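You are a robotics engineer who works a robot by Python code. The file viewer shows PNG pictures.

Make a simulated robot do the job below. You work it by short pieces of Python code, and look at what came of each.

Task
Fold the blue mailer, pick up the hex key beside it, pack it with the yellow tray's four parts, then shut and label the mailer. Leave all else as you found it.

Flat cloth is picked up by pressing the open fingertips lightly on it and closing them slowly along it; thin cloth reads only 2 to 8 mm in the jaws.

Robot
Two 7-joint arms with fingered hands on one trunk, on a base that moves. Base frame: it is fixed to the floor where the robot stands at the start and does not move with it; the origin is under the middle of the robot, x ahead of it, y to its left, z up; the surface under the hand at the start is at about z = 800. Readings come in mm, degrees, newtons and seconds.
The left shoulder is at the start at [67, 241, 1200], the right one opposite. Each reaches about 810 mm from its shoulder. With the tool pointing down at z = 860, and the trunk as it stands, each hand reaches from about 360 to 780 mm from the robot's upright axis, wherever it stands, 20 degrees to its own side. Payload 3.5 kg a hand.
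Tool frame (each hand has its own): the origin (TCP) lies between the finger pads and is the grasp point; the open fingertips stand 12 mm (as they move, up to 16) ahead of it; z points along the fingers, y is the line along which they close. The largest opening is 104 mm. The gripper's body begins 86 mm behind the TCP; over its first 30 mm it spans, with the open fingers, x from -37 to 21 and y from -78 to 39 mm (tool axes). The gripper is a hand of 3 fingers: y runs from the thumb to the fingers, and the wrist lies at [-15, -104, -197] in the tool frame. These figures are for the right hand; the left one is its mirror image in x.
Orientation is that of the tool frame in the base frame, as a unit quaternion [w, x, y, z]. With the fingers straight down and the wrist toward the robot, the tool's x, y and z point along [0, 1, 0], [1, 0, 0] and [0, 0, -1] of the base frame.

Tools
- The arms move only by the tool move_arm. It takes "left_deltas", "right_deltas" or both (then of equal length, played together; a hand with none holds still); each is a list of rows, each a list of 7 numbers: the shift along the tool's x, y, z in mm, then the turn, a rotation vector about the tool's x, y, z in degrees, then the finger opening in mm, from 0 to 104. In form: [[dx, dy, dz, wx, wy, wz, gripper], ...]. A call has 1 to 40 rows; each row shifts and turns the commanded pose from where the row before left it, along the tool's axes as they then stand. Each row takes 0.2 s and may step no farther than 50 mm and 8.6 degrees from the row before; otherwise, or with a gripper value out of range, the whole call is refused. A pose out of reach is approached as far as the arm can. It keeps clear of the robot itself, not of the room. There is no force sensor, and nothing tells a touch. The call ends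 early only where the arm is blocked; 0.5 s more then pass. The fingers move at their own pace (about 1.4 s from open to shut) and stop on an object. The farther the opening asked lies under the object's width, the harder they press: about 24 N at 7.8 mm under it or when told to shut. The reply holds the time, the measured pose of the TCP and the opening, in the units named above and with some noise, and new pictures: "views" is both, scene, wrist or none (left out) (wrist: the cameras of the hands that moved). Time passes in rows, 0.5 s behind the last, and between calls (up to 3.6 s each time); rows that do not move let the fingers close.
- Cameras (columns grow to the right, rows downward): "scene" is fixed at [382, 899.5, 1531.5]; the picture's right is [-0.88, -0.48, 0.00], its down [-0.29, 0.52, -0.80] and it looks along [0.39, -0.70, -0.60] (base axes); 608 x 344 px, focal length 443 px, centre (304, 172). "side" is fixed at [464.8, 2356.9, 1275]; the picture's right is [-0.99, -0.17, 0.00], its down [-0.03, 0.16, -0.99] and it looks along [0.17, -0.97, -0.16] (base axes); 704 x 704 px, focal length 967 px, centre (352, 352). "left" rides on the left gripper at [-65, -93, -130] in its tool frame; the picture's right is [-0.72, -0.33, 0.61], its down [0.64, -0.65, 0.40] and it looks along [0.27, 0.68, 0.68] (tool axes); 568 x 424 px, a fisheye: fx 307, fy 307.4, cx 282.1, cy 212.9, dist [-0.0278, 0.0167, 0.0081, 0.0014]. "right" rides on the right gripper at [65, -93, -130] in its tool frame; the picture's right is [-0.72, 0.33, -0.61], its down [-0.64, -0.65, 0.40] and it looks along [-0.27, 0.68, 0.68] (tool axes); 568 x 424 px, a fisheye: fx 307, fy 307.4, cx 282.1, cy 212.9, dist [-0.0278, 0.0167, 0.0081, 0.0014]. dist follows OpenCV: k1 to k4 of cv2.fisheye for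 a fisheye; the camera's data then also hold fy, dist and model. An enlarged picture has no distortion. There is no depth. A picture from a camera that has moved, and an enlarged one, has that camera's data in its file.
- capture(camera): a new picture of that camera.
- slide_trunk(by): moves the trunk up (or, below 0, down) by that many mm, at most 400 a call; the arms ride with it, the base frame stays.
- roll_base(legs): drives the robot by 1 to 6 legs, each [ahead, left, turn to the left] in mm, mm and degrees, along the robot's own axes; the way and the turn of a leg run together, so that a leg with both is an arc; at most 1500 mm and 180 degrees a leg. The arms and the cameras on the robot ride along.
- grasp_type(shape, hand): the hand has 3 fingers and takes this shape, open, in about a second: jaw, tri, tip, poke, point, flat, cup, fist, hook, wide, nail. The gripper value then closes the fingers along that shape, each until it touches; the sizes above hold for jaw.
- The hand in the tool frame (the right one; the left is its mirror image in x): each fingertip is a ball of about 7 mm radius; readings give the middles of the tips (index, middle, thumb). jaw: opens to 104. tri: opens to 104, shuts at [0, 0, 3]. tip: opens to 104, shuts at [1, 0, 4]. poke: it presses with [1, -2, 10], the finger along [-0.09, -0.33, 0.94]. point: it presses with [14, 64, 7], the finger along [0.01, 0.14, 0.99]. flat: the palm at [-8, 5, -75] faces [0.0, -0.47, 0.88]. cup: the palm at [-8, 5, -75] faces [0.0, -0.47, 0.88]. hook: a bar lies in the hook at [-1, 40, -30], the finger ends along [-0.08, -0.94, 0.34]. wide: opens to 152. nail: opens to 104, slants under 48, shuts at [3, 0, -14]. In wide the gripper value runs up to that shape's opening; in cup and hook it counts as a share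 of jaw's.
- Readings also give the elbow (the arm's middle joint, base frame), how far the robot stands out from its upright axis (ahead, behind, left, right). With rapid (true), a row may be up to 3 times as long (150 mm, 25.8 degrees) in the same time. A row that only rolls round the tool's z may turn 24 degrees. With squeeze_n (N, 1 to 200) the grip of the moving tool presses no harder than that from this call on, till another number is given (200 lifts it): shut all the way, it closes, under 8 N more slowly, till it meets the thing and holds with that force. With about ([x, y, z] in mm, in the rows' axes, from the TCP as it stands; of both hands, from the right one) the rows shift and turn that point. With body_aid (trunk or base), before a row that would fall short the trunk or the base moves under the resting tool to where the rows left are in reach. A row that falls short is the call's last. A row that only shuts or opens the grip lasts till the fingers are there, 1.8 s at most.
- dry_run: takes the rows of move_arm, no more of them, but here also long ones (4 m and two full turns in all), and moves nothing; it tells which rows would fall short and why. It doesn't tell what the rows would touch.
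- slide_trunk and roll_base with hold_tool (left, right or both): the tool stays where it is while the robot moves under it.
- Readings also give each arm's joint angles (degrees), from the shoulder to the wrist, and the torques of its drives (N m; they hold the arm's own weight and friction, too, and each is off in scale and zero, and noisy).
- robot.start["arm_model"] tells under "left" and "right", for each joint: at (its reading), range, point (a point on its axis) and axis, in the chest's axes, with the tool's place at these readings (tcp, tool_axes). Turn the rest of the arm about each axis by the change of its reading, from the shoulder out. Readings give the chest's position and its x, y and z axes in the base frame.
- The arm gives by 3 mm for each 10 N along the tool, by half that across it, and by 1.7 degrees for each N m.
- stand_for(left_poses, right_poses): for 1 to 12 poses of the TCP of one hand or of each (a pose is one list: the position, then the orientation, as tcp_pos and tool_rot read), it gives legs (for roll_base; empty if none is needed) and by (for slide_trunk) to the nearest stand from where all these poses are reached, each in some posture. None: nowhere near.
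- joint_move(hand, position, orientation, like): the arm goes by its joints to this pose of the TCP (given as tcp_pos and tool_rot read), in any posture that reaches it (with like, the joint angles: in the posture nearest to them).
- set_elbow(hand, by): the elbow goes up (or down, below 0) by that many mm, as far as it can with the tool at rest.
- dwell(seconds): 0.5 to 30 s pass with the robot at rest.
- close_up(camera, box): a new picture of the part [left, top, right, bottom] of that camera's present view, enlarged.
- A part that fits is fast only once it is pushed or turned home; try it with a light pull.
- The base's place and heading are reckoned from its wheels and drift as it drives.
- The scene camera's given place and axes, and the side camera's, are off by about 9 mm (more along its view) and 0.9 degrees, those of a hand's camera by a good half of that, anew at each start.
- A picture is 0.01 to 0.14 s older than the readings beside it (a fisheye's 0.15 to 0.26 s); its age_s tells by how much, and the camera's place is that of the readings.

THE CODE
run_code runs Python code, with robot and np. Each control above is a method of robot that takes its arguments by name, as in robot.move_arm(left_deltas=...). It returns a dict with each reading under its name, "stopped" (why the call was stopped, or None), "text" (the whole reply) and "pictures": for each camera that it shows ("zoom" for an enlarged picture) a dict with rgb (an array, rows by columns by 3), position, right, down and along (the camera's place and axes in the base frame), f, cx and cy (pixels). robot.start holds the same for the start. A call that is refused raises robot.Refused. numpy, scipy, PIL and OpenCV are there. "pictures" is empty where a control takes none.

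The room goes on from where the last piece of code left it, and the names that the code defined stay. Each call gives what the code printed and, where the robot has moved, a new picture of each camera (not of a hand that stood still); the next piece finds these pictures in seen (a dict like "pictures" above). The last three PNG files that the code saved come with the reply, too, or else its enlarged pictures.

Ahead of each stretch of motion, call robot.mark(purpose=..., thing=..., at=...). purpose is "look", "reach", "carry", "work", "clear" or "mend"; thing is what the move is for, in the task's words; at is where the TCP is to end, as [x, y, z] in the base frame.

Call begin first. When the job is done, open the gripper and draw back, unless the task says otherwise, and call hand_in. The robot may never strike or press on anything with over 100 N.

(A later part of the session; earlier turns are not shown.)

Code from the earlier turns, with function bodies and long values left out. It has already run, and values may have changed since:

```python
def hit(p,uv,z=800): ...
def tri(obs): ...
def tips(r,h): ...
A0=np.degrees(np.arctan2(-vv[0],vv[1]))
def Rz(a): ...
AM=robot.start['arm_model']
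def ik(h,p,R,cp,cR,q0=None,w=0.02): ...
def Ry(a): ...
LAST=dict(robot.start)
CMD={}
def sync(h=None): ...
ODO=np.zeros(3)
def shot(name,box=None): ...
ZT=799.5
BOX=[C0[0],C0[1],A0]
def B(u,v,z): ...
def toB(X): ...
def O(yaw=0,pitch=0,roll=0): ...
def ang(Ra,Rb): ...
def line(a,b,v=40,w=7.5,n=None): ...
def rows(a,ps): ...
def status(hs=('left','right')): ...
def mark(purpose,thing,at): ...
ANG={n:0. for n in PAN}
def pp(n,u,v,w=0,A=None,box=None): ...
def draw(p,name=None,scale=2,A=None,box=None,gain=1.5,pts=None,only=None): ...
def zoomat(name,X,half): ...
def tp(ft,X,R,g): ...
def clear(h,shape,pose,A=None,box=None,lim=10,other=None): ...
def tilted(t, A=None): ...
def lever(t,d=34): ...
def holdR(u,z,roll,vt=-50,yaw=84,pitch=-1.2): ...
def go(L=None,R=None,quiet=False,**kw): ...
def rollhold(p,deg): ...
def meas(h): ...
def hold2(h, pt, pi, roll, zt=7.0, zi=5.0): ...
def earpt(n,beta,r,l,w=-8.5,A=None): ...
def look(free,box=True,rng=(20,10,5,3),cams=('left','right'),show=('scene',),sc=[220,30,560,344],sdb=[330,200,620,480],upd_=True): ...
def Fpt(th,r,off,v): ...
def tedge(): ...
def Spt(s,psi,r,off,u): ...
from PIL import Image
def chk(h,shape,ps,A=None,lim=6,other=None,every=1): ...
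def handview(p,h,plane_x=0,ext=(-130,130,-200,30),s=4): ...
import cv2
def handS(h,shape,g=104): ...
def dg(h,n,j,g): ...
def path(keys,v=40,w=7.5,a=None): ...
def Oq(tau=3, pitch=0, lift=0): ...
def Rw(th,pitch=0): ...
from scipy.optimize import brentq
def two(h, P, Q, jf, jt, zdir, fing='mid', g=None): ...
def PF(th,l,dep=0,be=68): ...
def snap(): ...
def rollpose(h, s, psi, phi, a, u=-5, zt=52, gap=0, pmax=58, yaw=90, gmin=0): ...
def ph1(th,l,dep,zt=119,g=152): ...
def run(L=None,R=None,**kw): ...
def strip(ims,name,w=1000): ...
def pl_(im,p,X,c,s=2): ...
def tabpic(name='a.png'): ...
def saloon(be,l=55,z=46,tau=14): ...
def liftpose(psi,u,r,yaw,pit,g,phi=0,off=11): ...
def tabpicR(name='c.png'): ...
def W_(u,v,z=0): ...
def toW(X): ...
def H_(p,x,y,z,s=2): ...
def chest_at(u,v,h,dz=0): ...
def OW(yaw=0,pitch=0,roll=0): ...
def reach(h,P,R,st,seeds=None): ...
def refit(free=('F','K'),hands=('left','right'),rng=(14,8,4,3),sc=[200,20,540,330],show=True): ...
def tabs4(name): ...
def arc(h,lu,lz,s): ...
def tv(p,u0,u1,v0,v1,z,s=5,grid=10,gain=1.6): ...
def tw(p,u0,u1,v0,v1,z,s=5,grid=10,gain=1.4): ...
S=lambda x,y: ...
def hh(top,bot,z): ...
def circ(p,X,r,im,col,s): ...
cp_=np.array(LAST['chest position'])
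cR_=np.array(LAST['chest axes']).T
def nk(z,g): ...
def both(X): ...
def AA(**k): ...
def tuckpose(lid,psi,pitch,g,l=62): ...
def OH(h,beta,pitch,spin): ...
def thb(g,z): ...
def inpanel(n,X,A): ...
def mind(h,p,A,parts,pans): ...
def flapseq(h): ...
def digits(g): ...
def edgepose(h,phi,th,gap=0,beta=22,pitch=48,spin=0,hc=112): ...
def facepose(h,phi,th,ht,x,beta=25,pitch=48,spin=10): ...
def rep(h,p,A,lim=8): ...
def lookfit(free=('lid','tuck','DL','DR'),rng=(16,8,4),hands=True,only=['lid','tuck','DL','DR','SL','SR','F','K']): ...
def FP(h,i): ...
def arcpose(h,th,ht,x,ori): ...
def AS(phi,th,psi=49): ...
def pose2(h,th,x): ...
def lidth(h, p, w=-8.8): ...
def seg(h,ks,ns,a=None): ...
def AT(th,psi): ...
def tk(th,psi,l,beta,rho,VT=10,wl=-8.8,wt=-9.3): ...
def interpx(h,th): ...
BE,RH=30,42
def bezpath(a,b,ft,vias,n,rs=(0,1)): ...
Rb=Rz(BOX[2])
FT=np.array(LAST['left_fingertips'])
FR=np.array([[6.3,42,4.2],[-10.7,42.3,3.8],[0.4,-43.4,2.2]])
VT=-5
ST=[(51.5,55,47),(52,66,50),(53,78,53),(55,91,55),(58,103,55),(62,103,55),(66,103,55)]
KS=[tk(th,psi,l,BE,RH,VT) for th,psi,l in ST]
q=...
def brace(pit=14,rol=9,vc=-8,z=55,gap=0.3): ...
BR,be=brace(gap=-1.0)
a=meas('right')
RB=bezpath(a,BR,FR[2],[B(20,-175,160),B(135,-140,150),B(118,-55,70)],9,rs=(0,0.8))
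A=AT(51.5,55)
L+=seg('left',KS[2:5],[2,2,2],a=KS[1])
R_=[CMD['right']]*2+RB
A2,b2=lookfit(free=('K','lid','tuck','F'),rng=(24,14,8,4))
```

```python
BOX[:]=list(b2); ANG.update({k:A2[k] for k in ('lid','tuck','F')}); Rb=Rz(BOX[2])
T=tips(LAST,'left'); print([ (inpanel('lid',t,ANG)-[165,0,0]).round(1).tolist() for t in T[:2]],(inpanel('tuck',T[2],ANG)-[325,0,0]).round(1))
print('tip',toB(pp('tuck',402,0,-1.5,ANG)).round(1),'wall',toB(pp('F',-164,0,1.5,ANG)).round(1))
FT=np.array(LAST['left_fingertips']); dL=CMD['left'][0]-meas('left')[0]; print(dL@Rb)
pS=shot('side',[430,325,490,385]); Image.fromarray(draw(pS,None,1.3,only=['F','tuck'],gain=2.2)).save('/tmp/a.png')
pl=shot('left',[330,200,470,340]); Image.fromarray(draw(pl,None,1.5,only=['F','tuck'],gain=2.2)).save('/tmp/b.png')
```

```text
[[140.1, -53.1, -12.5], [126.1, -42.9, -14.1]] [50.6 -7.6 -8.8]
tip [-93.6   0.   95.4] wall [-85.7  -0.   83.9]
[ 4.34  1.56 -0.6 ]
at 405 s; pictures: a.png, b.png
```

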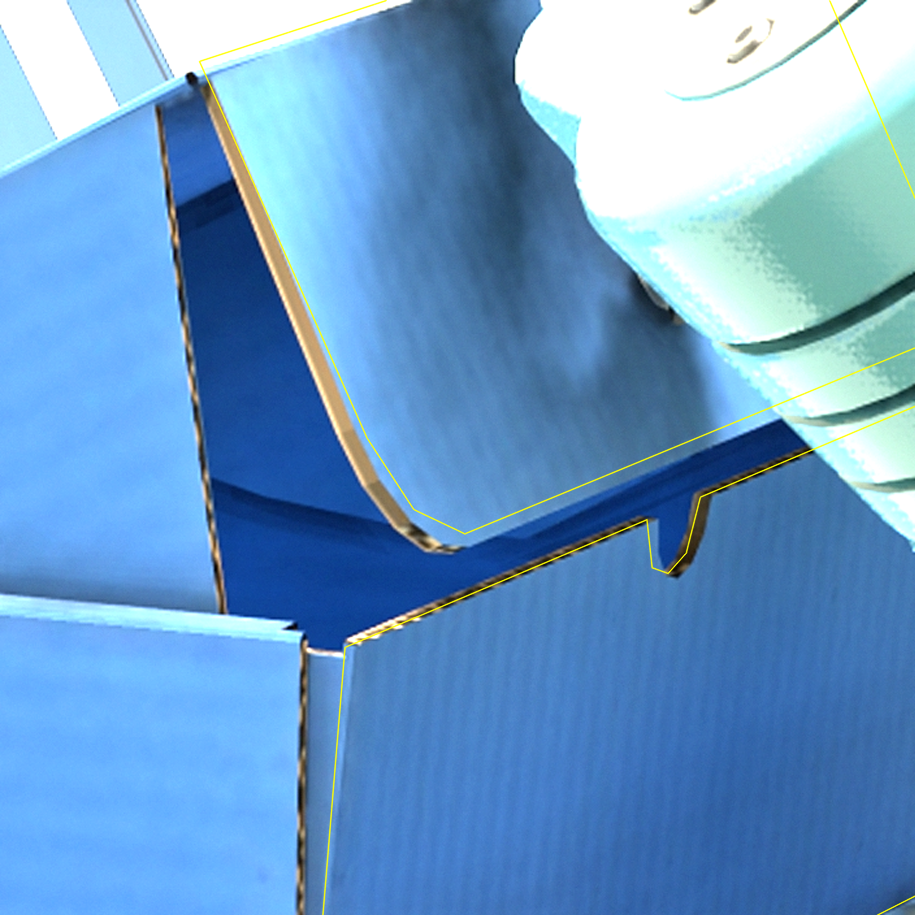

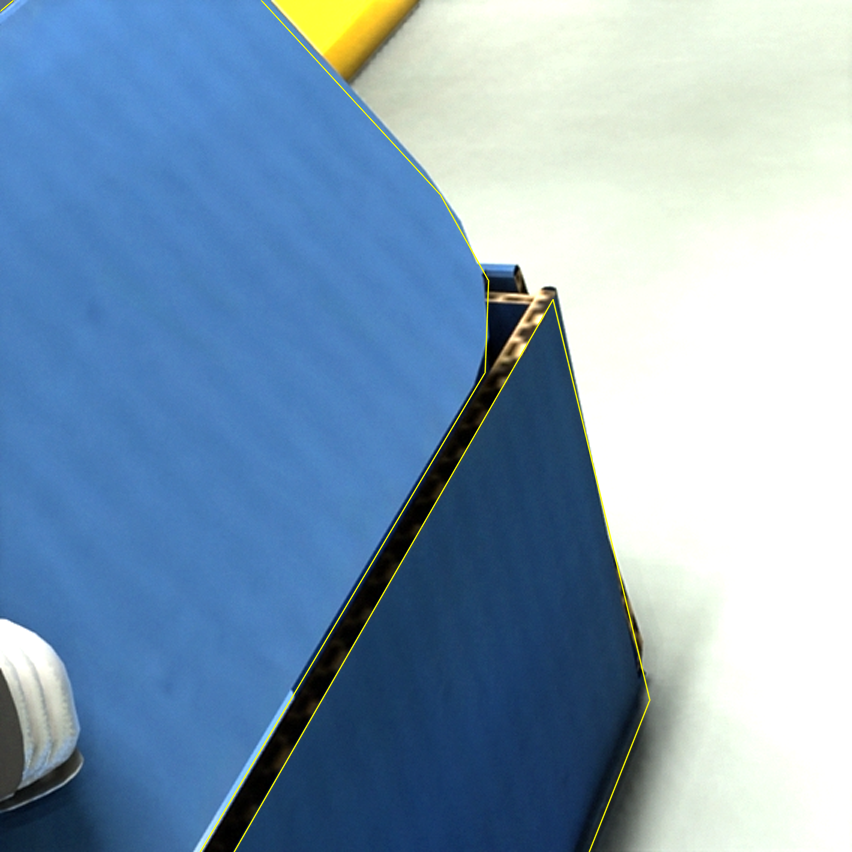

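```python
VT=-7.5
def tkc(th,psi,l,ex=1.2):
    p=tk(th,psi,l,BE,RH,VT,wl=-8.8,wt=-8.8); return (p[0]+dL+Rb@np.array([ex,0,0]),p[1],66.)
K4=tkc(60.3,103,49.5)
print((K4[0]-CMD['left'][0])@Rb,ang(K4[1],CMD['left'][1]),clear('left','jaw',K4,AT(60.3,103),lim=8,other=('right','jaw',CMD['right'])))
L=line(CMD['left'],K4,n=3)
mark('work','blue mailer tuck flap',K4[0])
run(L)
ANG.update(lid=60.5,tuck=102)
A2,b2=lookfit(free=('lid','tuck','F'),rng=(12,6,3))
print('tip',toB(pp('tuck',402,0,-1.5,A2,b2)).round(1),'wall',toB(pp('F',-164,0,1.5,A2,b2)).round(1))
pS=shot('side',[430,325,490,385]); Image.fromarray(draw(pS,None,1.3,A2,b2,only=['F','tuck'],gain=2.2)).save('/tmp/c.png')
```

```text
[12.57  0.31 -7.46] 8.455103466225292 {'mid:lid': 2.1, 'idx:lid': 2.8, 'thb:tuck': -8.0}
dry 3 rows: every row is in reach
left fingertips at the last pose, as now bent (base frame): [[631.0, 81.0, 952.0], [645.0, 88.0, 945.0], [589.0, 142.0, 917.0]]
left tcp [-45.74 -26.82 137.4 ] dev [-4.33 -2.03  0.16] rot 0.5 w 66.5 jaw tipsB [[-19.1, -53.1, 153.1], [-7.1, -42.9, 145.8], [-76.7, -8.3, 118.7]]
   q [31.8, 48.5, -51.1, 131.4, 39.5, -35.7, 38.8] tq [10.86, 4.13, 3.29, 1.76, -0.66, 0.79, -0.13] elb [-266.  387.  211.] ft [[-6.3, 39.9, 3.9], [11.0, 41.0, 4.4], [-0.1, -40.5, 2.9]]
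NOTE: ["left joints allow a turn about the tool's z of: [20.0, -80.0]"]
fit n 1004 med res 1.24 box [663.63 126.05 -17.91] d [ 0.35 -0.1 ] 0.34 {'lid': np.float64(60.9), 'tuck': np.float64(98.0), 'F': np.float64(85.5)}
tip [-87.1  -0.6  91.5] wall [-86.1  -0.6  83.9]
at 406 s; pictures: scene, right, left, side, a.png, b.png, c.png
```

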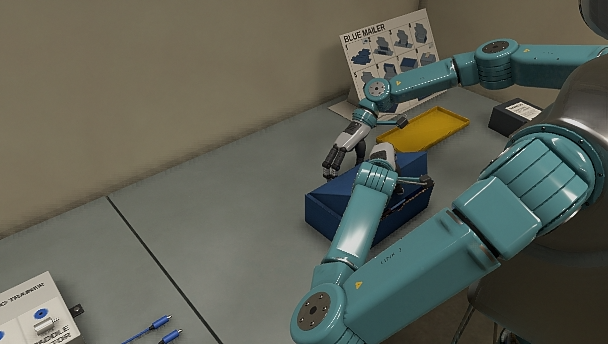

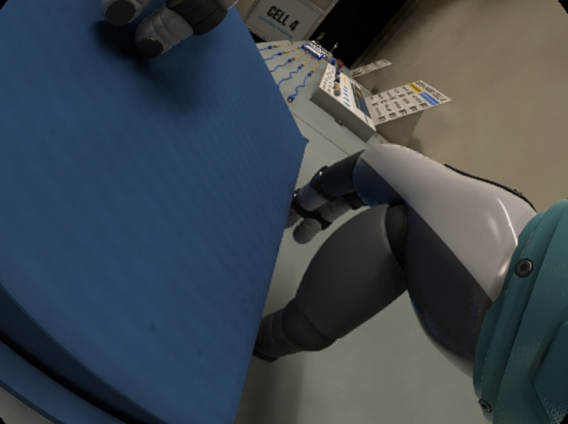

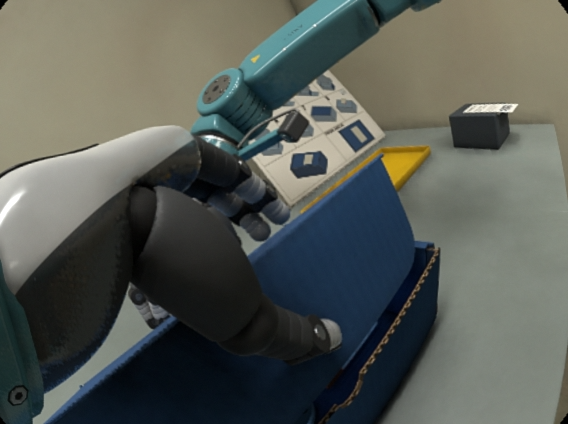

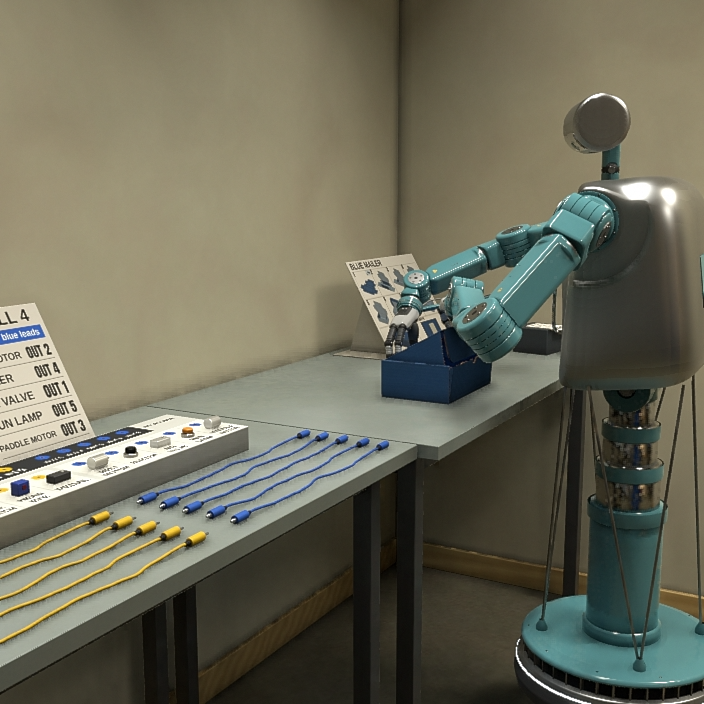

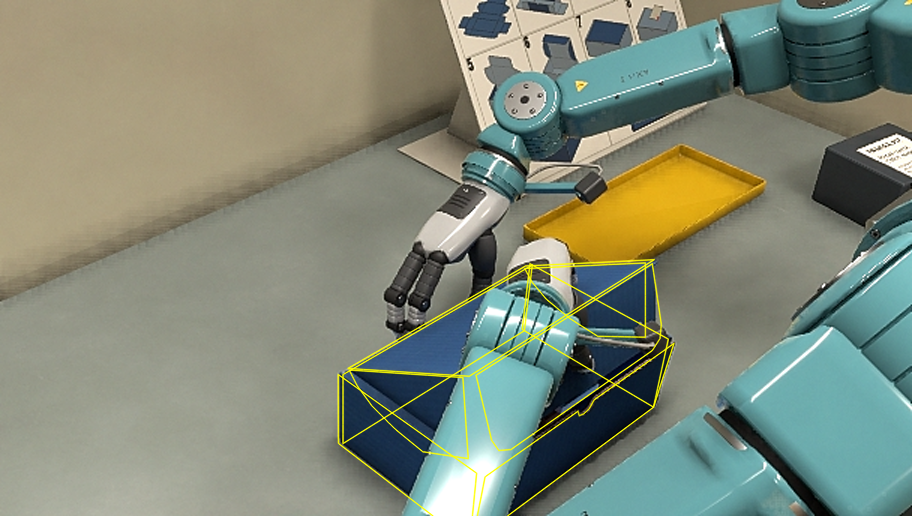

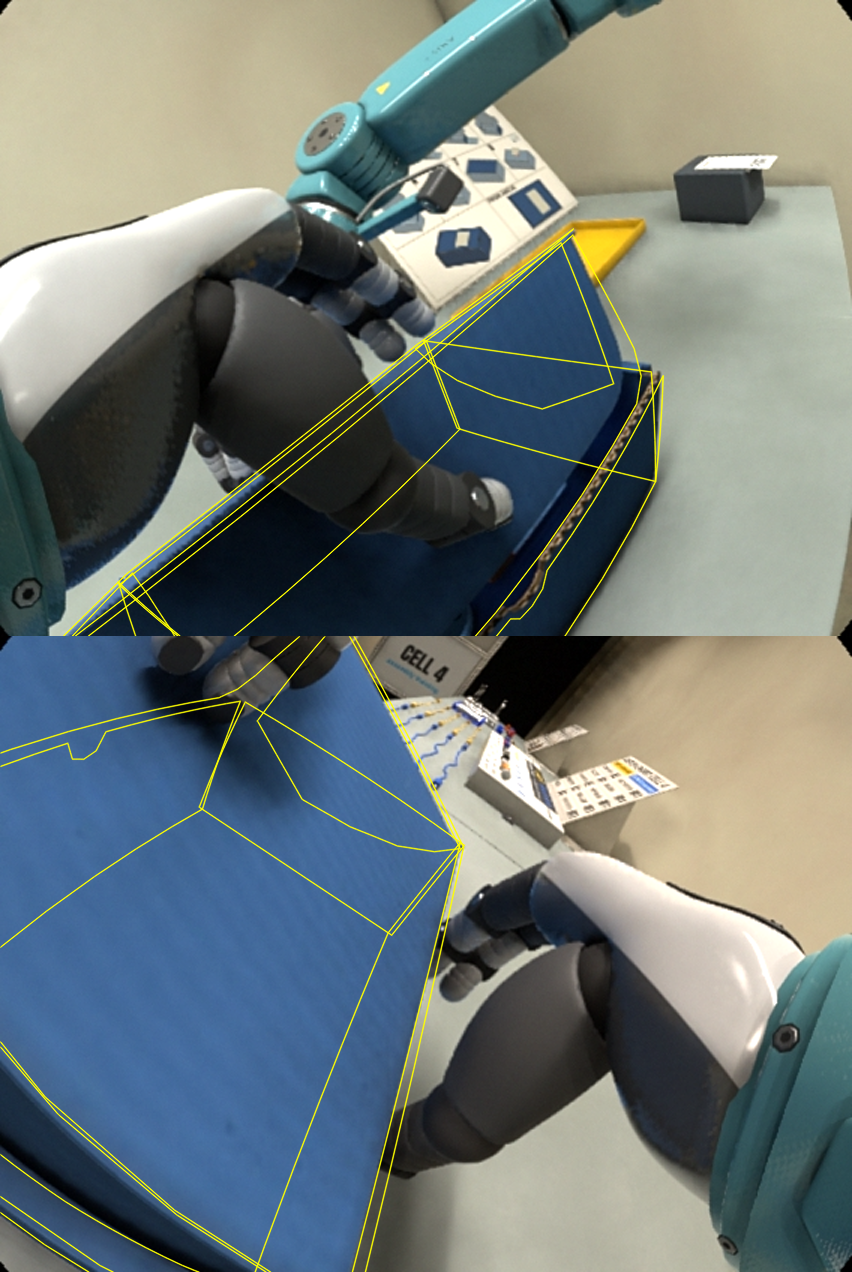

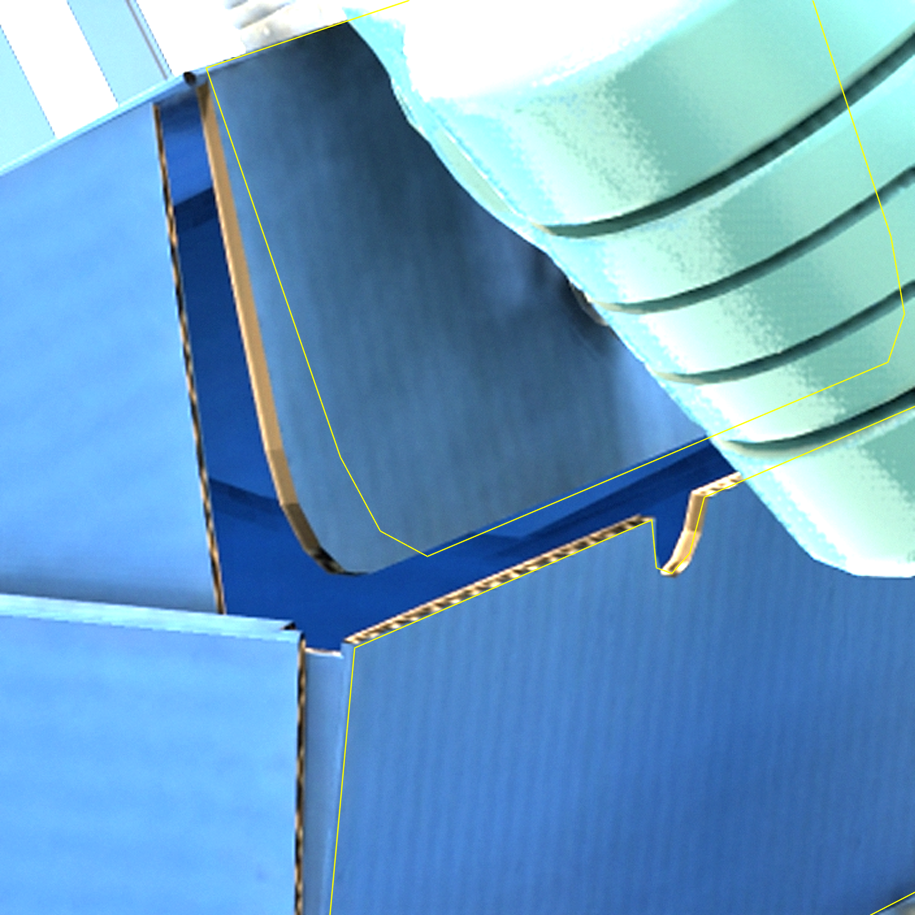

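```python
BOX[:]=[(a+b)/2 for a,b in zip(BOX,b2)]; Rb=Rz(BOX[2]); ANG.update(lid=60.9,tuck=105.5,F=85.7)
FT=np.array(LAST['left_fingertips']); m=meas('left'); dL=CMD['left'][0]-m[0]
T=tips(LAST,'left'); print([ (inpanel('lid',t,ANG)-[165,0,0]).round(1).tolist() for t in T[:2]],(inpanel('tuck',T[2],ANG)-[325,0,0]).round(1))
im=inpanel('lid',T[1],ANG)
def cl(th,dgam,hh,wl=-8):
    R=Rb@Ry(-dgam)@Rb.T@m[1]; A=AT(th,95); p=tp(FT[1],pp('lid',hh,im[1],wl,A),R,66.)
    e=max(inpanel('lid',p[0]+R@FT[k],A)[2] for k in (0,1))-wl
    return tp(FT[1],pp('lid',hh,im[1],wl-e,A),R,66.)
def psi_wall(th):
    # tuck resting on the front wall
    f=lambda psi: max(-inpanel('F',pp('tuck',325+l,50,-1.5,AT(th,psi)),ANG)[2]+1.5 for l in np.linspace(0,78,40) if toB(pp('tuck',325+l,50,-1.5,AT(th,psi)))[2]<84.5 or l==78)
    return brentq(f,80,110)
SEQ=[(63,1.5,0),(65.5,3.5,1),(68,4,2),(70,-3,3),(73,-11,4),(77,-18,5),(82,-23,6),(86.5,-26,6),(90.5,-27,6)]
LC=[cl(th,g,im[0]+dh) for th,g,dh in SEQ]
for (th,g,dh),p in zip(SEQ,LC):
    t=p[0]+p[1]@FT[2]
    pt=brentq(lambda psi: inpanel('tuck',t,AT(th,psi))[2]+8.8,20,130)
    pw=psi_wall(th) if th>64 else 0; A=AT(th,max(pt,pw))
    print(th,toB(p[0]).round(),'thb',toB(t).round(),'psi thumb %.1f wall %.1f'%(pt,pw),'tip',toB(pp('tuck',403,0,-1.5,A)).round(),clear('left','jaw',p,A,lim=8,other=('right','jaw',CMD['right'])))
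```

```text
[[121.3, -53.0, -10.4], [107.2, -42.8, -9.9]] [47.3 -8.  -7.6]
63 [-49. -27. 131.] thb [-79.  -8. 112.] psi thumb 105.7 wall 0.0 tip [-78.  -0.  81.] {'mid:lid': -0.9, 'idx:lid': 0.1, 'thb:tuck': -0.7}
65.5 [-52. -27. 126.] thb [-81.  -8. 106.] psi thumb 104.2 wall 99.6 tip [-80.  -0.  75.] {'mid:lid': -0.9, 'idx:lid': 0.3, 'thb:tuck': -0.7}
68 [-55. -27. 122.] thb [-84.  -8. 101.] psi thumb 101.1 wall 99.6 tip [-83.  -0.  69.] {'mid:lid': -0.9, 'idx:lid': 0.8, 'thb:tuck': -0.7}
70 [-58. -27. 124.] thb [-90.  -8. 107.] psi thumb 90.1 wall 99.4 tip [-85.  -0.  63.] {'mid:lid': -0.8, 'idx:lid': 3.0, 'thb:tuck': 5.3}
73 [-62. -27. 124.] thb [-96.  -8. 112.] psi thumb 72.5 wall 98.9 tip [-84.  -0.  55.] {'mid:lid': -0.7, 'idx:lid': 5.6}
77 [-65. -27. 122.] thb [-100.   -8.  114.] psi thumb 47.5 wall 97.7 tip [-83.   0.  43.] {'mid:lid': -0.5, 'idx:lid': 7.9}
Traceback (most recent call last):
  File "code193", line 17, in <module>
    pt=brentq(lambda psi: inpanel('tuck',t,AT(th,psi))[2]+8.8,20,130)
ValueError: f(a) and f(b) must have different signs
at 406 s; pictures: none, as the robot has not moved
```

```python
SEQ=[(63,1.5,0),(65.5,3.5,1),(68,4,2),(70.5,-1,3),(73.5,-6.5,4),(77.5,-11.5,5),(82,-15.5,6),(86.5,-18.5,7),(90.5,-21,7)]
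LC=[cl(th,g,im[0]+dh) for th,g,dh in SEQ]
for (th,g,dh),p in list(zip(SEQ,LC))[3:]:
    t=p[0]+p[1]@FT[2]; A=AT(th,psi_wall(th))
    c=clear('left','jaw',p,A,lim=12,other=('right','jaw',CMD['right']))
    print(th,toB(p[0]).round(),'thb',toB(t).round(),'psi %.1f'%A['tuck'],c)
    assert all(v>2 for k,v in c.items() if not k.startswith(('mid:lid','idx:lid')))
L=[(p[0]+dL*(1 if i<3 else 0.7),p[1],66.) for i,p in enumerate(LC)]
mark('work','blue mailer lid',L[-1][0])
run(L)
ANG.update(lid=89,tuck=90)
A2,b2=lookfit(free=('lid','F'),rng=(12,6,3))
```

```text
70.5 [-58. -27. 122.] thb [-90.  -8. 103.] psi 99.4 {'mid:lid': -0.8, 'idx:lid': 2.6, 'thb:tuck': 4.3}
73.5 [-62. -27. 120.] thb [-95.  -8. 105.] psi 98.8 {'mid:lid': -0.7, 'idx:lid': 4.6, 'thb:tuck': 9.8}
77.5 [-66. -27. 117.] thb [-100.   -8.  104.] psi 97.5 {'mid:lid': -0.6, 'idx:lid': 6.7}
82 [-69. -27. 111.] thb [-104.   -8.  101.] psi 95.3 {'mid:lid': -0.5, 'idx:lid': 8.4}
86.5 [-71. -27. 104.] thb [-107.   -8.   96.] psi 92.4 {'mid:lid': -0.4, 'idx:lid': 9.8}
90.5 [-72. -27.  98.] thb [-107.   -8.   92.] psi 89.3 {'mid:lid': -0.3, 'idx:lid': 10.9, 'thb:F': 12.0}
dry 9 rows: every row is in reach
left fingertips at the last pose, as now bent (base frame): [[608.0, 88.0, 902.0], [619.0, 96.0, 891.0], [559.0, 151.0, 891.0]]
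left tcp [-71.19 -26.77 100.  ] dev [-2.38 -1.54  2.12] rot 0.5 w 63.8 jaw tipsB [[-40.8, -53.1, 105.3], [-34.7, -41.3, 93.9], [-106.8, -7.7, 92.5]]
   q [36.2, 48.7, -56.6, 125.4, 57.1, -39.3, 40.7] tq [9.15, 5.06, 2.42, 2.83, 0.2, 0.25, 0.0] elb [-251.  390.  216.] ft [[-6.3, 39.9, 3.9], [11.1, 38.0, 4.1], [0.8, -40.9, 3.4]]
NOTE: ["left joints allow a turn about the tool's z of: [10.0, -130.0]"]
fit n 1176 med res 1.39 box [659.75 124.33 -18.4 ] d [-2.98 -2.89] -0.31 {'lid': np.float64(89.0), 'F': np.float64(85.3)}
at 408 s; pictures: scene, left, side, a.png, b.png, c.png
```

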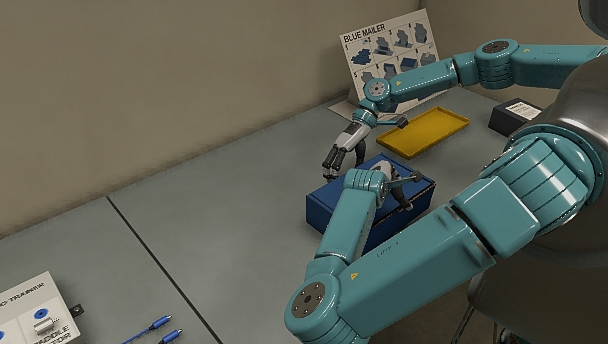

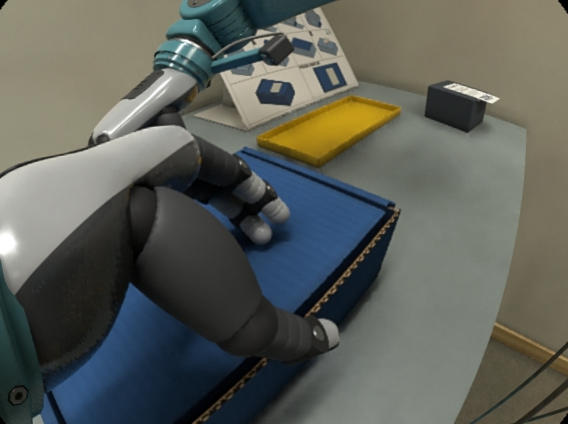

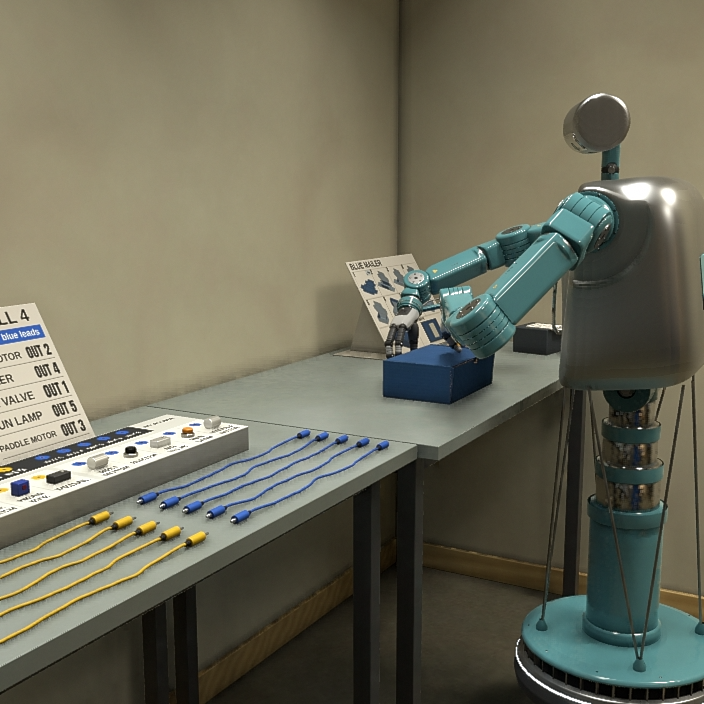

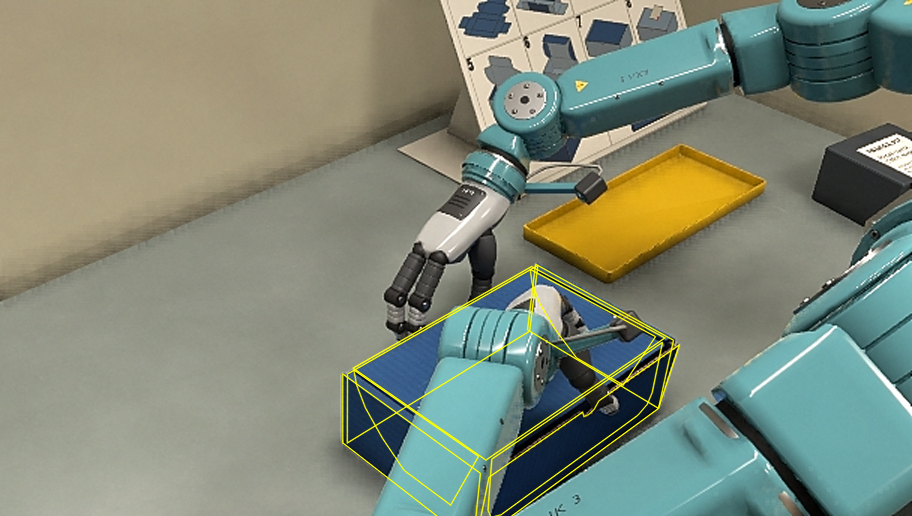

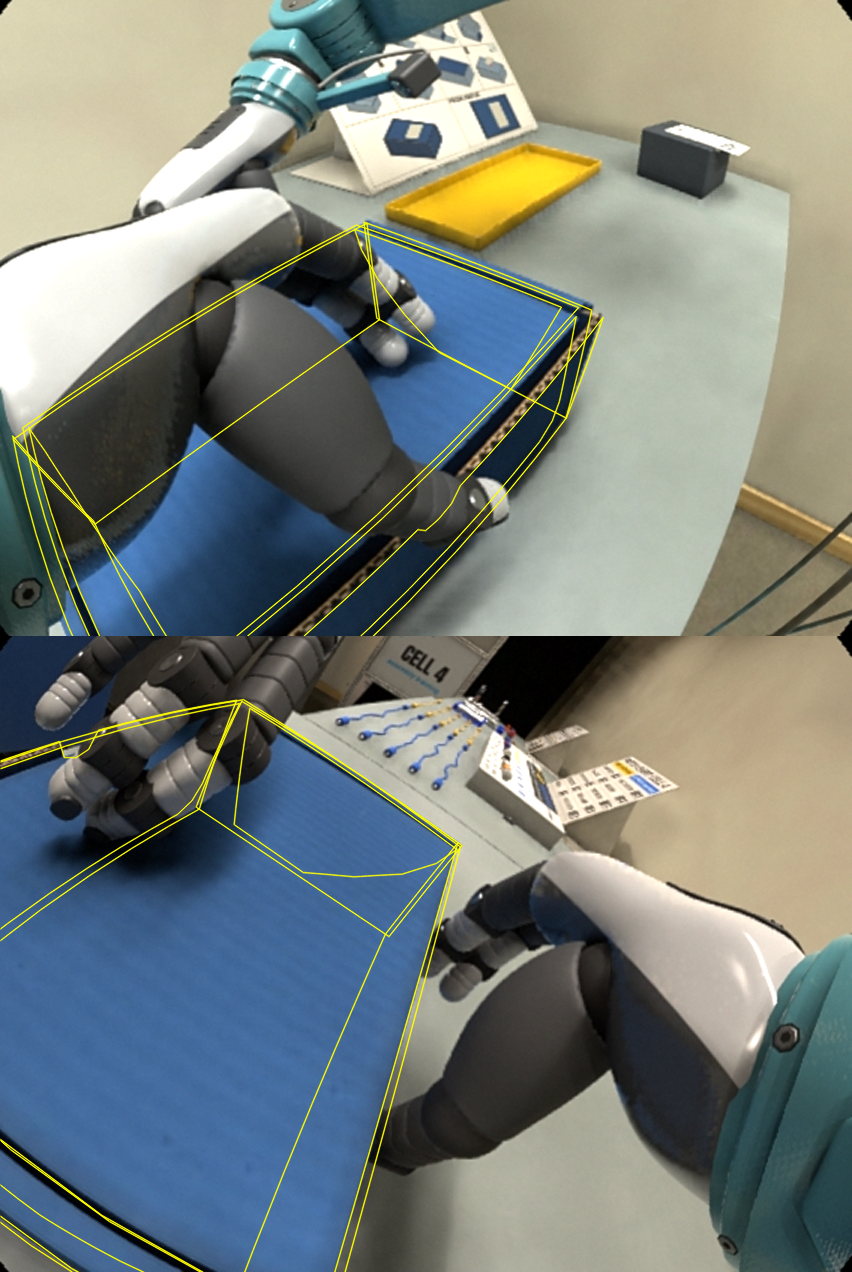

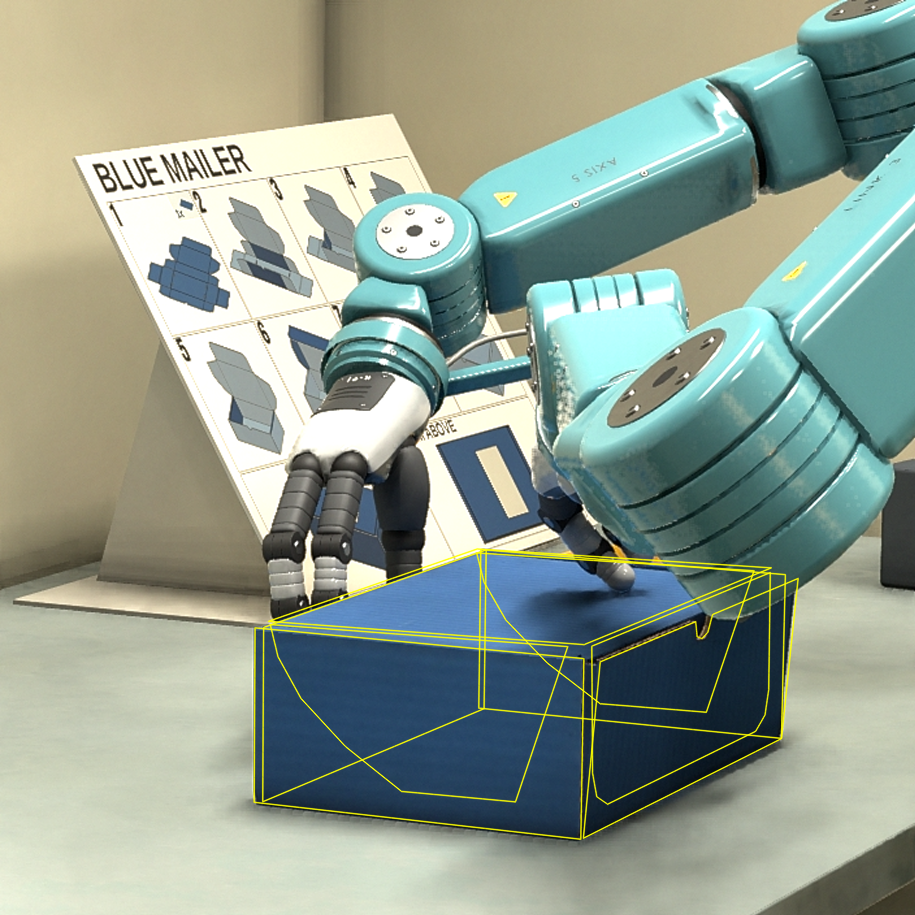

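```python
BOX[:]=list(b2); Rb=Rz(BOX[2]); ANG.update(lid=89.5,tuck=90)
XL=W_(-115,-720,60)
pA=zoomat('left',XL,50); pB=zoomat('scene',XL,45)
Image.fromarray(cv2.resize(np.asarray(pA['rgb']),None,fx=1.7,fy=1.7,interpolation=cv2.INTER_CUBIC)).save('/tmp/a.png')
Image.fromarray(cv2.resize(np.asarray(pB['rgb']),None,fx=1.7,fy=1.7,interpolation=cv2.INTER_CUBIC)).save('/tmp/b.png')
pC=shot('scene',[350,55,450,125]); Image.fromarray(cv2.resize(np.clip(np.asarray(pC['rgb'])*1.3,0,255).astype(np.uint8),None,fx=2,fy=2,interpolation=cv2.INTER_CUBIC)).save('/tmp/c.png')
print(pA['rgb'].shape,pB['rgb'].shape,pC['rgb'].shape)
```

```text
(568, 568, 3) (344, 608, 3) (344, 608, 3)
at 408 s; pictures: a.png, b.png, c.png
```

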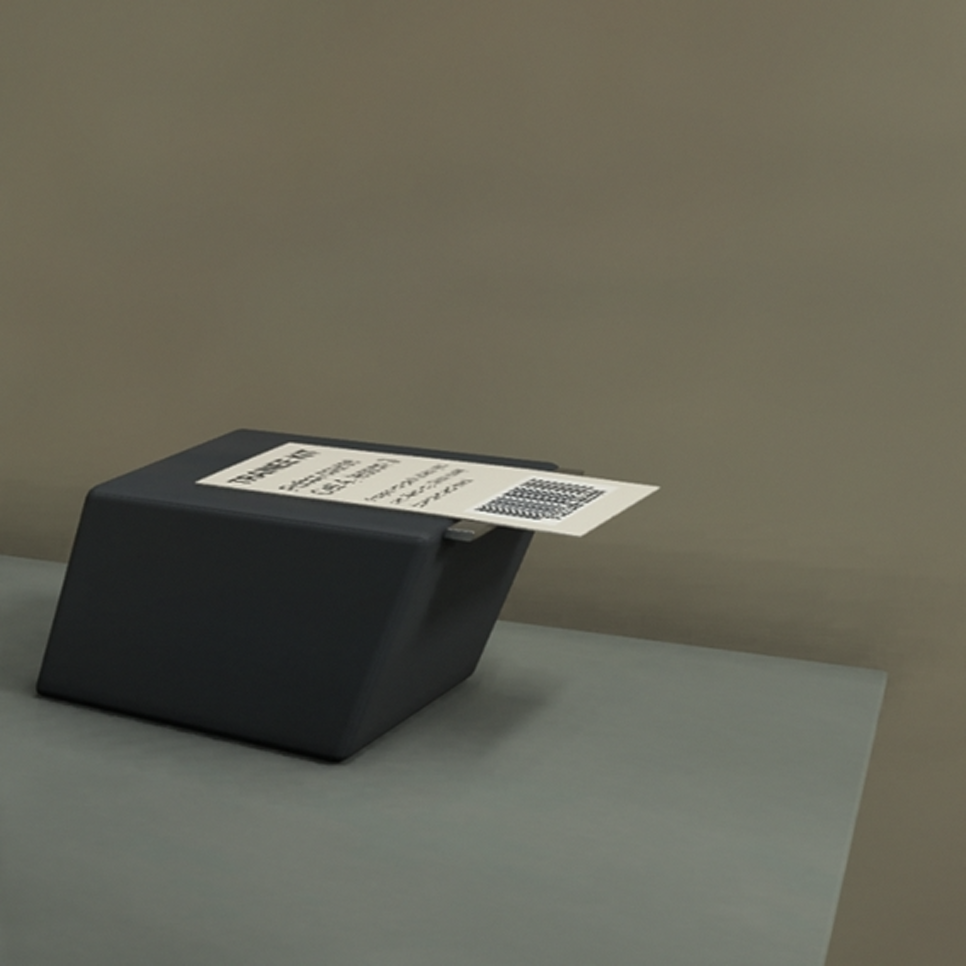

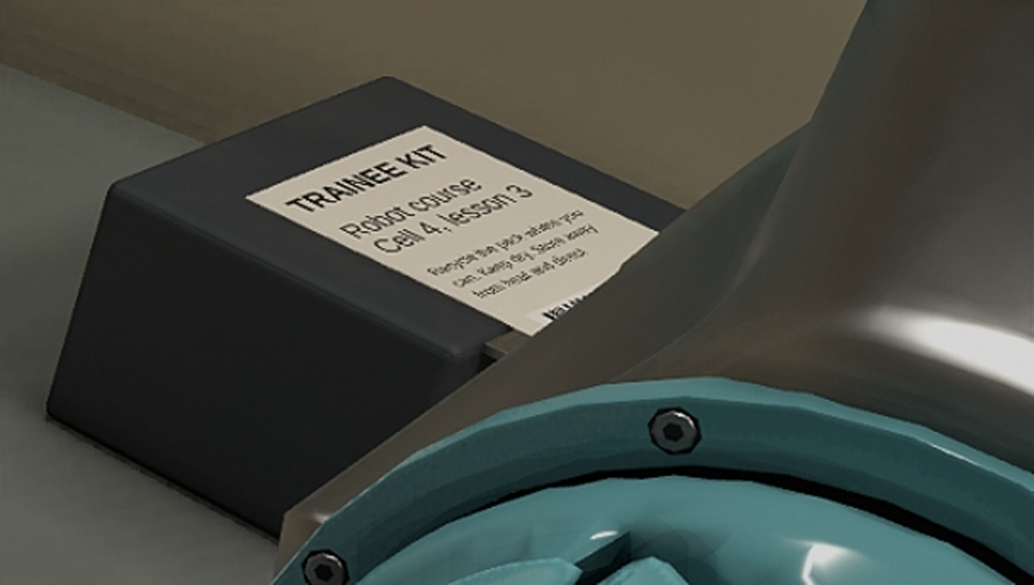

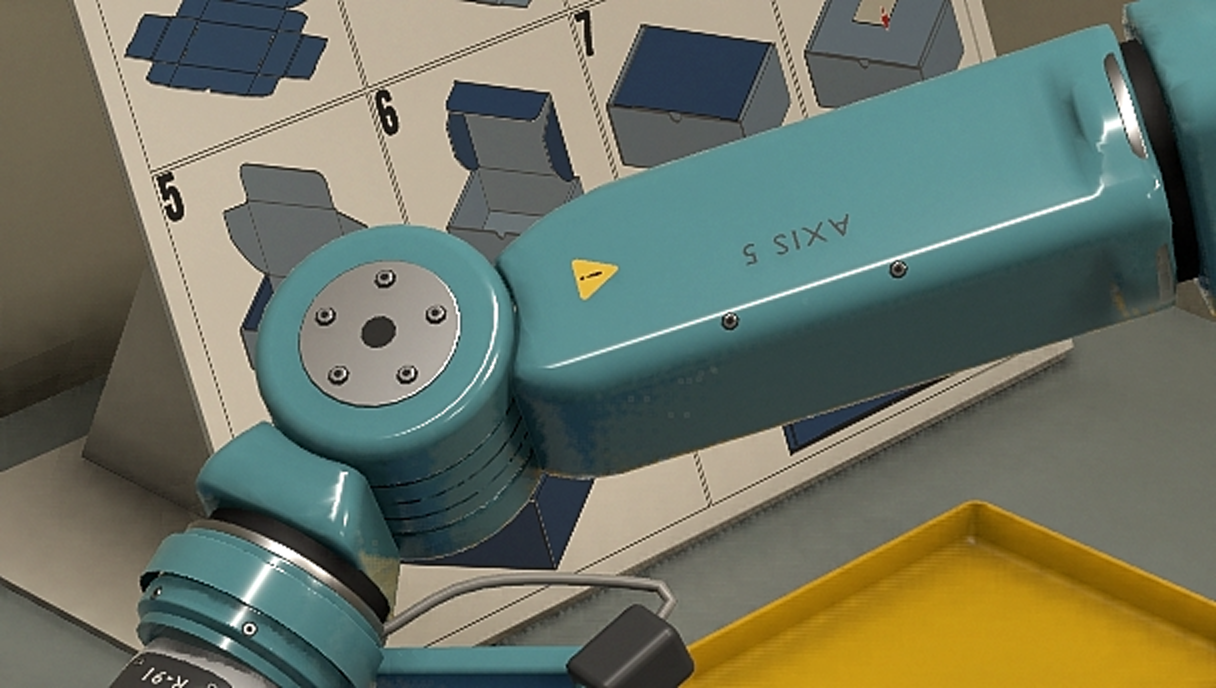

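```python
sA=lambda x,y: ((x+.5)/1.7-.5,(y+.5)/1.7-.5)
cA=[sA(197,481),sA(289,443),sA(659,486),sA(581,535)]; cB=[sA(246,197),sA(424,125)]
for i in range(2):
    r=tri([(pA,cA[i]),(pB,cB[i])]); print(r, toW(r[0] if isinstance(r,tuple) else r))
for z in (68,72,76):
    C=[toW(hit(pA,c,ZT+z)) for c in cA]; print(z,np.round(C)[:,:2].tolist(),[round(np.linalg.norm(C[i]-C[(i+1)%4]),1) for i in range(4)], [toW(hit(pB,c,ZT+z)).round()[:2].tolist() for c in cB])
for g in (0,24,40): print(g,{k:v.round().tolist() for k,v in digits(g).items()})
print(toW(np.array([229.3,199.9,ZT])), toW(B(0,0,0)), A0+ODO[2], BOX[2])
```

```text
(array([ 464.15, -442.65,  880.61]), [np.float64(0.8622626051302356), np.float64(0.8608790529520725)]) [ -56.   -676.48   81.11]
(array([ 430.06, -510.5 ,  880.03]), [np.float64(0.972378342264472), np.float64(0.9710819320611517)]) [ -68.09 -751.44   80.53]
68 [[-43.0, -740.0], [-57.0, -819.0], [-177.0, -798.0], [-163.0, -716.0]] [np.float64(80.4), np.float64(121.8), np.float64(83.2), np.float64(122.5)] [[-48.0, -701.0], [-60.0, -776.0]]
72 [[-47.0, -721.0], [-60.0, -798.0], [-177.0, -778.0], [-164.0, -698.0]] [np.float64(78.3), np.float64(118.6), np.float64(81.0), np.float64(119.2)] [[-50.0, -694.0], [-63.0, -768.0]]
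76 [[-50.0, -702.0], [-63.0, -777.0], [-177.0, -757.0], [-164.0, -680.0]] [np.float64(76.2), np.float64(115.4), np.float64(78.9), np.float64(116.0)] [[-53.0, -686.0], [-66.0, -760.0]]
0 {'mid': [[11.0, 31.0, -77.0], [11.0, 33.0, -30.0], [11.0, 19.0, -6.0], [11.0, 7.0, 4.0]], 'idx': [[-10.0, 27.0, -77.0], [-7.0, 25.0, -32.0], [-6.0, 15.0, -10.0], [-6.0, 7.0, 4.0]], 'thb': [[0.0, -31.0, -90.0], [0.0, -45.0, -50.0], [0.0, -32.0, -13.0], [0.0, -8.0, 3.0]]}
24 {'mid': [[11.0, 31.0, -77.0], [11.0, 39.0, -33.0], [11.0, 29.0, -8.0], [11.0, 19.0, 4.0]], 'idx': [[-10.0, 27.0, -77.0], [-7.0, 31.0, -34.0], [-6.0, 25.0, -12.0], [-6.0, 19.0, 4.0]], 'thb': [[0.0, -31.0, -90.0], [0.0, -48.0, -51.0], [0.0, -39.0, -14.0], [0.0, -20.0, 3.0]]}
40 {'mid': [[11.0, 31.0, -77.0], [11.0, 43.0, -35.0], [11.0, 36.0, -9.0], [11.0, 27.0, 4.0]], 'idx': [[-10.0, 27.0, -77.0], [-7.0, 36.0, -36.0], [-6.0, 32.0, -13.0], [-6.0, 27.0, 4.0]], 'thb': [[0.0, -31.0, -90.0], [0.0, -49.0, -52.0], [0.0, -43.0, -15.0], [0.0, -28.0, 3.0]]}
[-473.34 -134.4     0.  ] [-40.1  -76.92   0.  ] -17.515101222413076 -18.396950231483267
at 408 s; pictures: none, as the robot has not moved
```

```python
cp_=np.array(LAST['chest position']); cR_=np.array(LAST['chest axes']).T
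print(cp_,cR_)
WA=A0+ODO[2]
def LFr(ang_,tau=0):
    # label frame: columns a (to far end), b (left), n (up); tau: far end down
    return Rz(ang_)@Ry(tau)
def RG(F,delta=0):
    a,b,n=F.T; z=np.cos(np.radians(delta))*a+np.sin(np.radians(delta))*b; y=-n
    return np.c_[np.cross(y,z),y,z]
LN=W_(-171,-699,80); LAng=WA-10
FD=LFr(LAng); FBx=LFr(BOX[2],24); LL=112
farB=B(LL/2,-21,86.5); nearB=farB-FBx[:,0]*LL
q0=np.array(LAST['right_joint angles']); print(AM['right']['range'])
for de in (-20,0,15,30):
    pD=(LN+FD[:,0]*12,RG(FD,de),30.); pBx=(nearB+FBx[:,0]*12,RG(FBx,de),0.)
    q=q0; out=[]
    for p in line(CMD['right'],(pD[0]-pD[1][:,2]*60,pD[1],30),n=10)+[pD]:
        q,e=ik('right',p[0]+[0,0,0],p[1],cp_,cR_,q)
    print(de,'disp',q.round(),round(e,1),'turn %.0f'%ang(CMD['right'][1],pD[1]))
    for p in line(pD,pBx,n=10): q,e=ik('right',p[0],p[1],cp_,cR_,q)
    print('    box',q.round(),round(e,1),toB(pBx[0]).round(),'wrist',toB(pBx[0]+pBx[1]@[-15,-104,-197]).round(),clear('right','jaw',pBx,AT(90,90),lim=12))
    r=robot.dry_run(right_deltas=rows(CMD['right'],[(CMD['right'][0]+[0,0,150],CMD['right'][1],30),(pD[0]-pD[1][:,2]*60+[0,0,60],pD[1],30),pD,(pD[0]+[0,0,80],pD[1],30),(pBx[0]+[0,0,50],pBx[1],0),pBx])); print('   ',r['text'][:500])
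```

```text
[ 274.8  187.5 1203.7] [[ 0.94  0.31  0.12]
 [-0.3   0.95 -0.04]
 [-0.13  0.    0.99]]
[[-66.0, 170.0], [-23.0, 147.0], [-147.0, 147.0], [2.0, 144.0], [-164.0, 164.0], [-115.0, 115.0], [-172.0, 172.0]]
-20 disp [ 131.  145. -144.  125. -162.   38.   42.] 8.5 turn 121
    box [ 155.  145. -145.  142.  -85.   81.    6.] 357.6 [-35. -21. 127.] wrist [-157.   60.  295.] {}
    right hand would fall short: row 2, 3, 4, 5, 6 (row 2: joint 4 at its end (1 is at the shoulder); short by 249.0 mm and 46.0 degrees; the last pose is in reach with the trunk moved by -50.0 mm; with body_aid the robot looks for a place from which the rows are in reach)
right fingertips at the last pose, as now bent (base frame): [[602.0, 112.0, 888.0], [612.0, 126.0, 886.0], [637.0, 107.0, 966.0]]
0 disp [ 110.  130. -140.  116. -160.    8.   45.] 0.0 turn 130
    box [  93.   -3. -106.  114. -126.   92.  122.] 0.0 [-35. -21. 127.] wrist [-173.   -6.  302.] {}
    right hand would fall short: row 2, 3, 4, 5, 6 (row 2: joint 4 at its end (1 is at the shoulder); short by 282.0 mm and 55.0 degrees; another posture of the arm reaches the last pose; with body_aid the robot looks for a place from which the rows are in reach)
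right fingertips at the last pose, as now bent (base frame): [[604.0, 113.0, 887.0], [609.0, 129.0, 887.0], [638.0, 108.0, 965.0]]
15 disp [  94.  119. -135.  105. -159.  -14.   46.] 0.0 turn 138
    box [  72.   10.  -91.  123. -145.   97.   95.] 0.0 [-35. -21. 127.] wrist [-170.  -57.  301.] {}
    right hand would fall short: row 2, 3, 5, 6 (row 2: joint 4 at its end (1 is at the shoulder); short by 289.0 mm and 59.0 degrees; another posture of the arm reaches the last pose; with body_aid the robot looks for a place from which the rows are in reach)
right fingertips at the last pose, as now bent (base frame): [[605.0, 113.0, 887.0], [607.0, 130.0, 889.0], [638.0, 109.0, 965.0]]
30 disp [ 136.  138. -133.   93.  -66.   53.  -76.] 0.0 turn 146
    box [  67.   21.  -87.  129. -146.   83.   80.] 0.0 [-35. -21. 127.] wrist [-156. -107.  295.] {}
    right hand would fall short: row 5, 6 (row 5: joint 4 at its end (1 is at the shoulder); short by 392.0 mm and 17.0 degrees; another posture of the arm reaches the last pose; with body_aid the robot looks for a place from which the rows are in reach)
right fingertips at the last pose, as now bent (base frame): [[607.0, 115.0, 887.0], [604.0, 131.0, 890.0], [638.0, 110.0, 966.0]]
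at 408 s; pictures: scene, side
```

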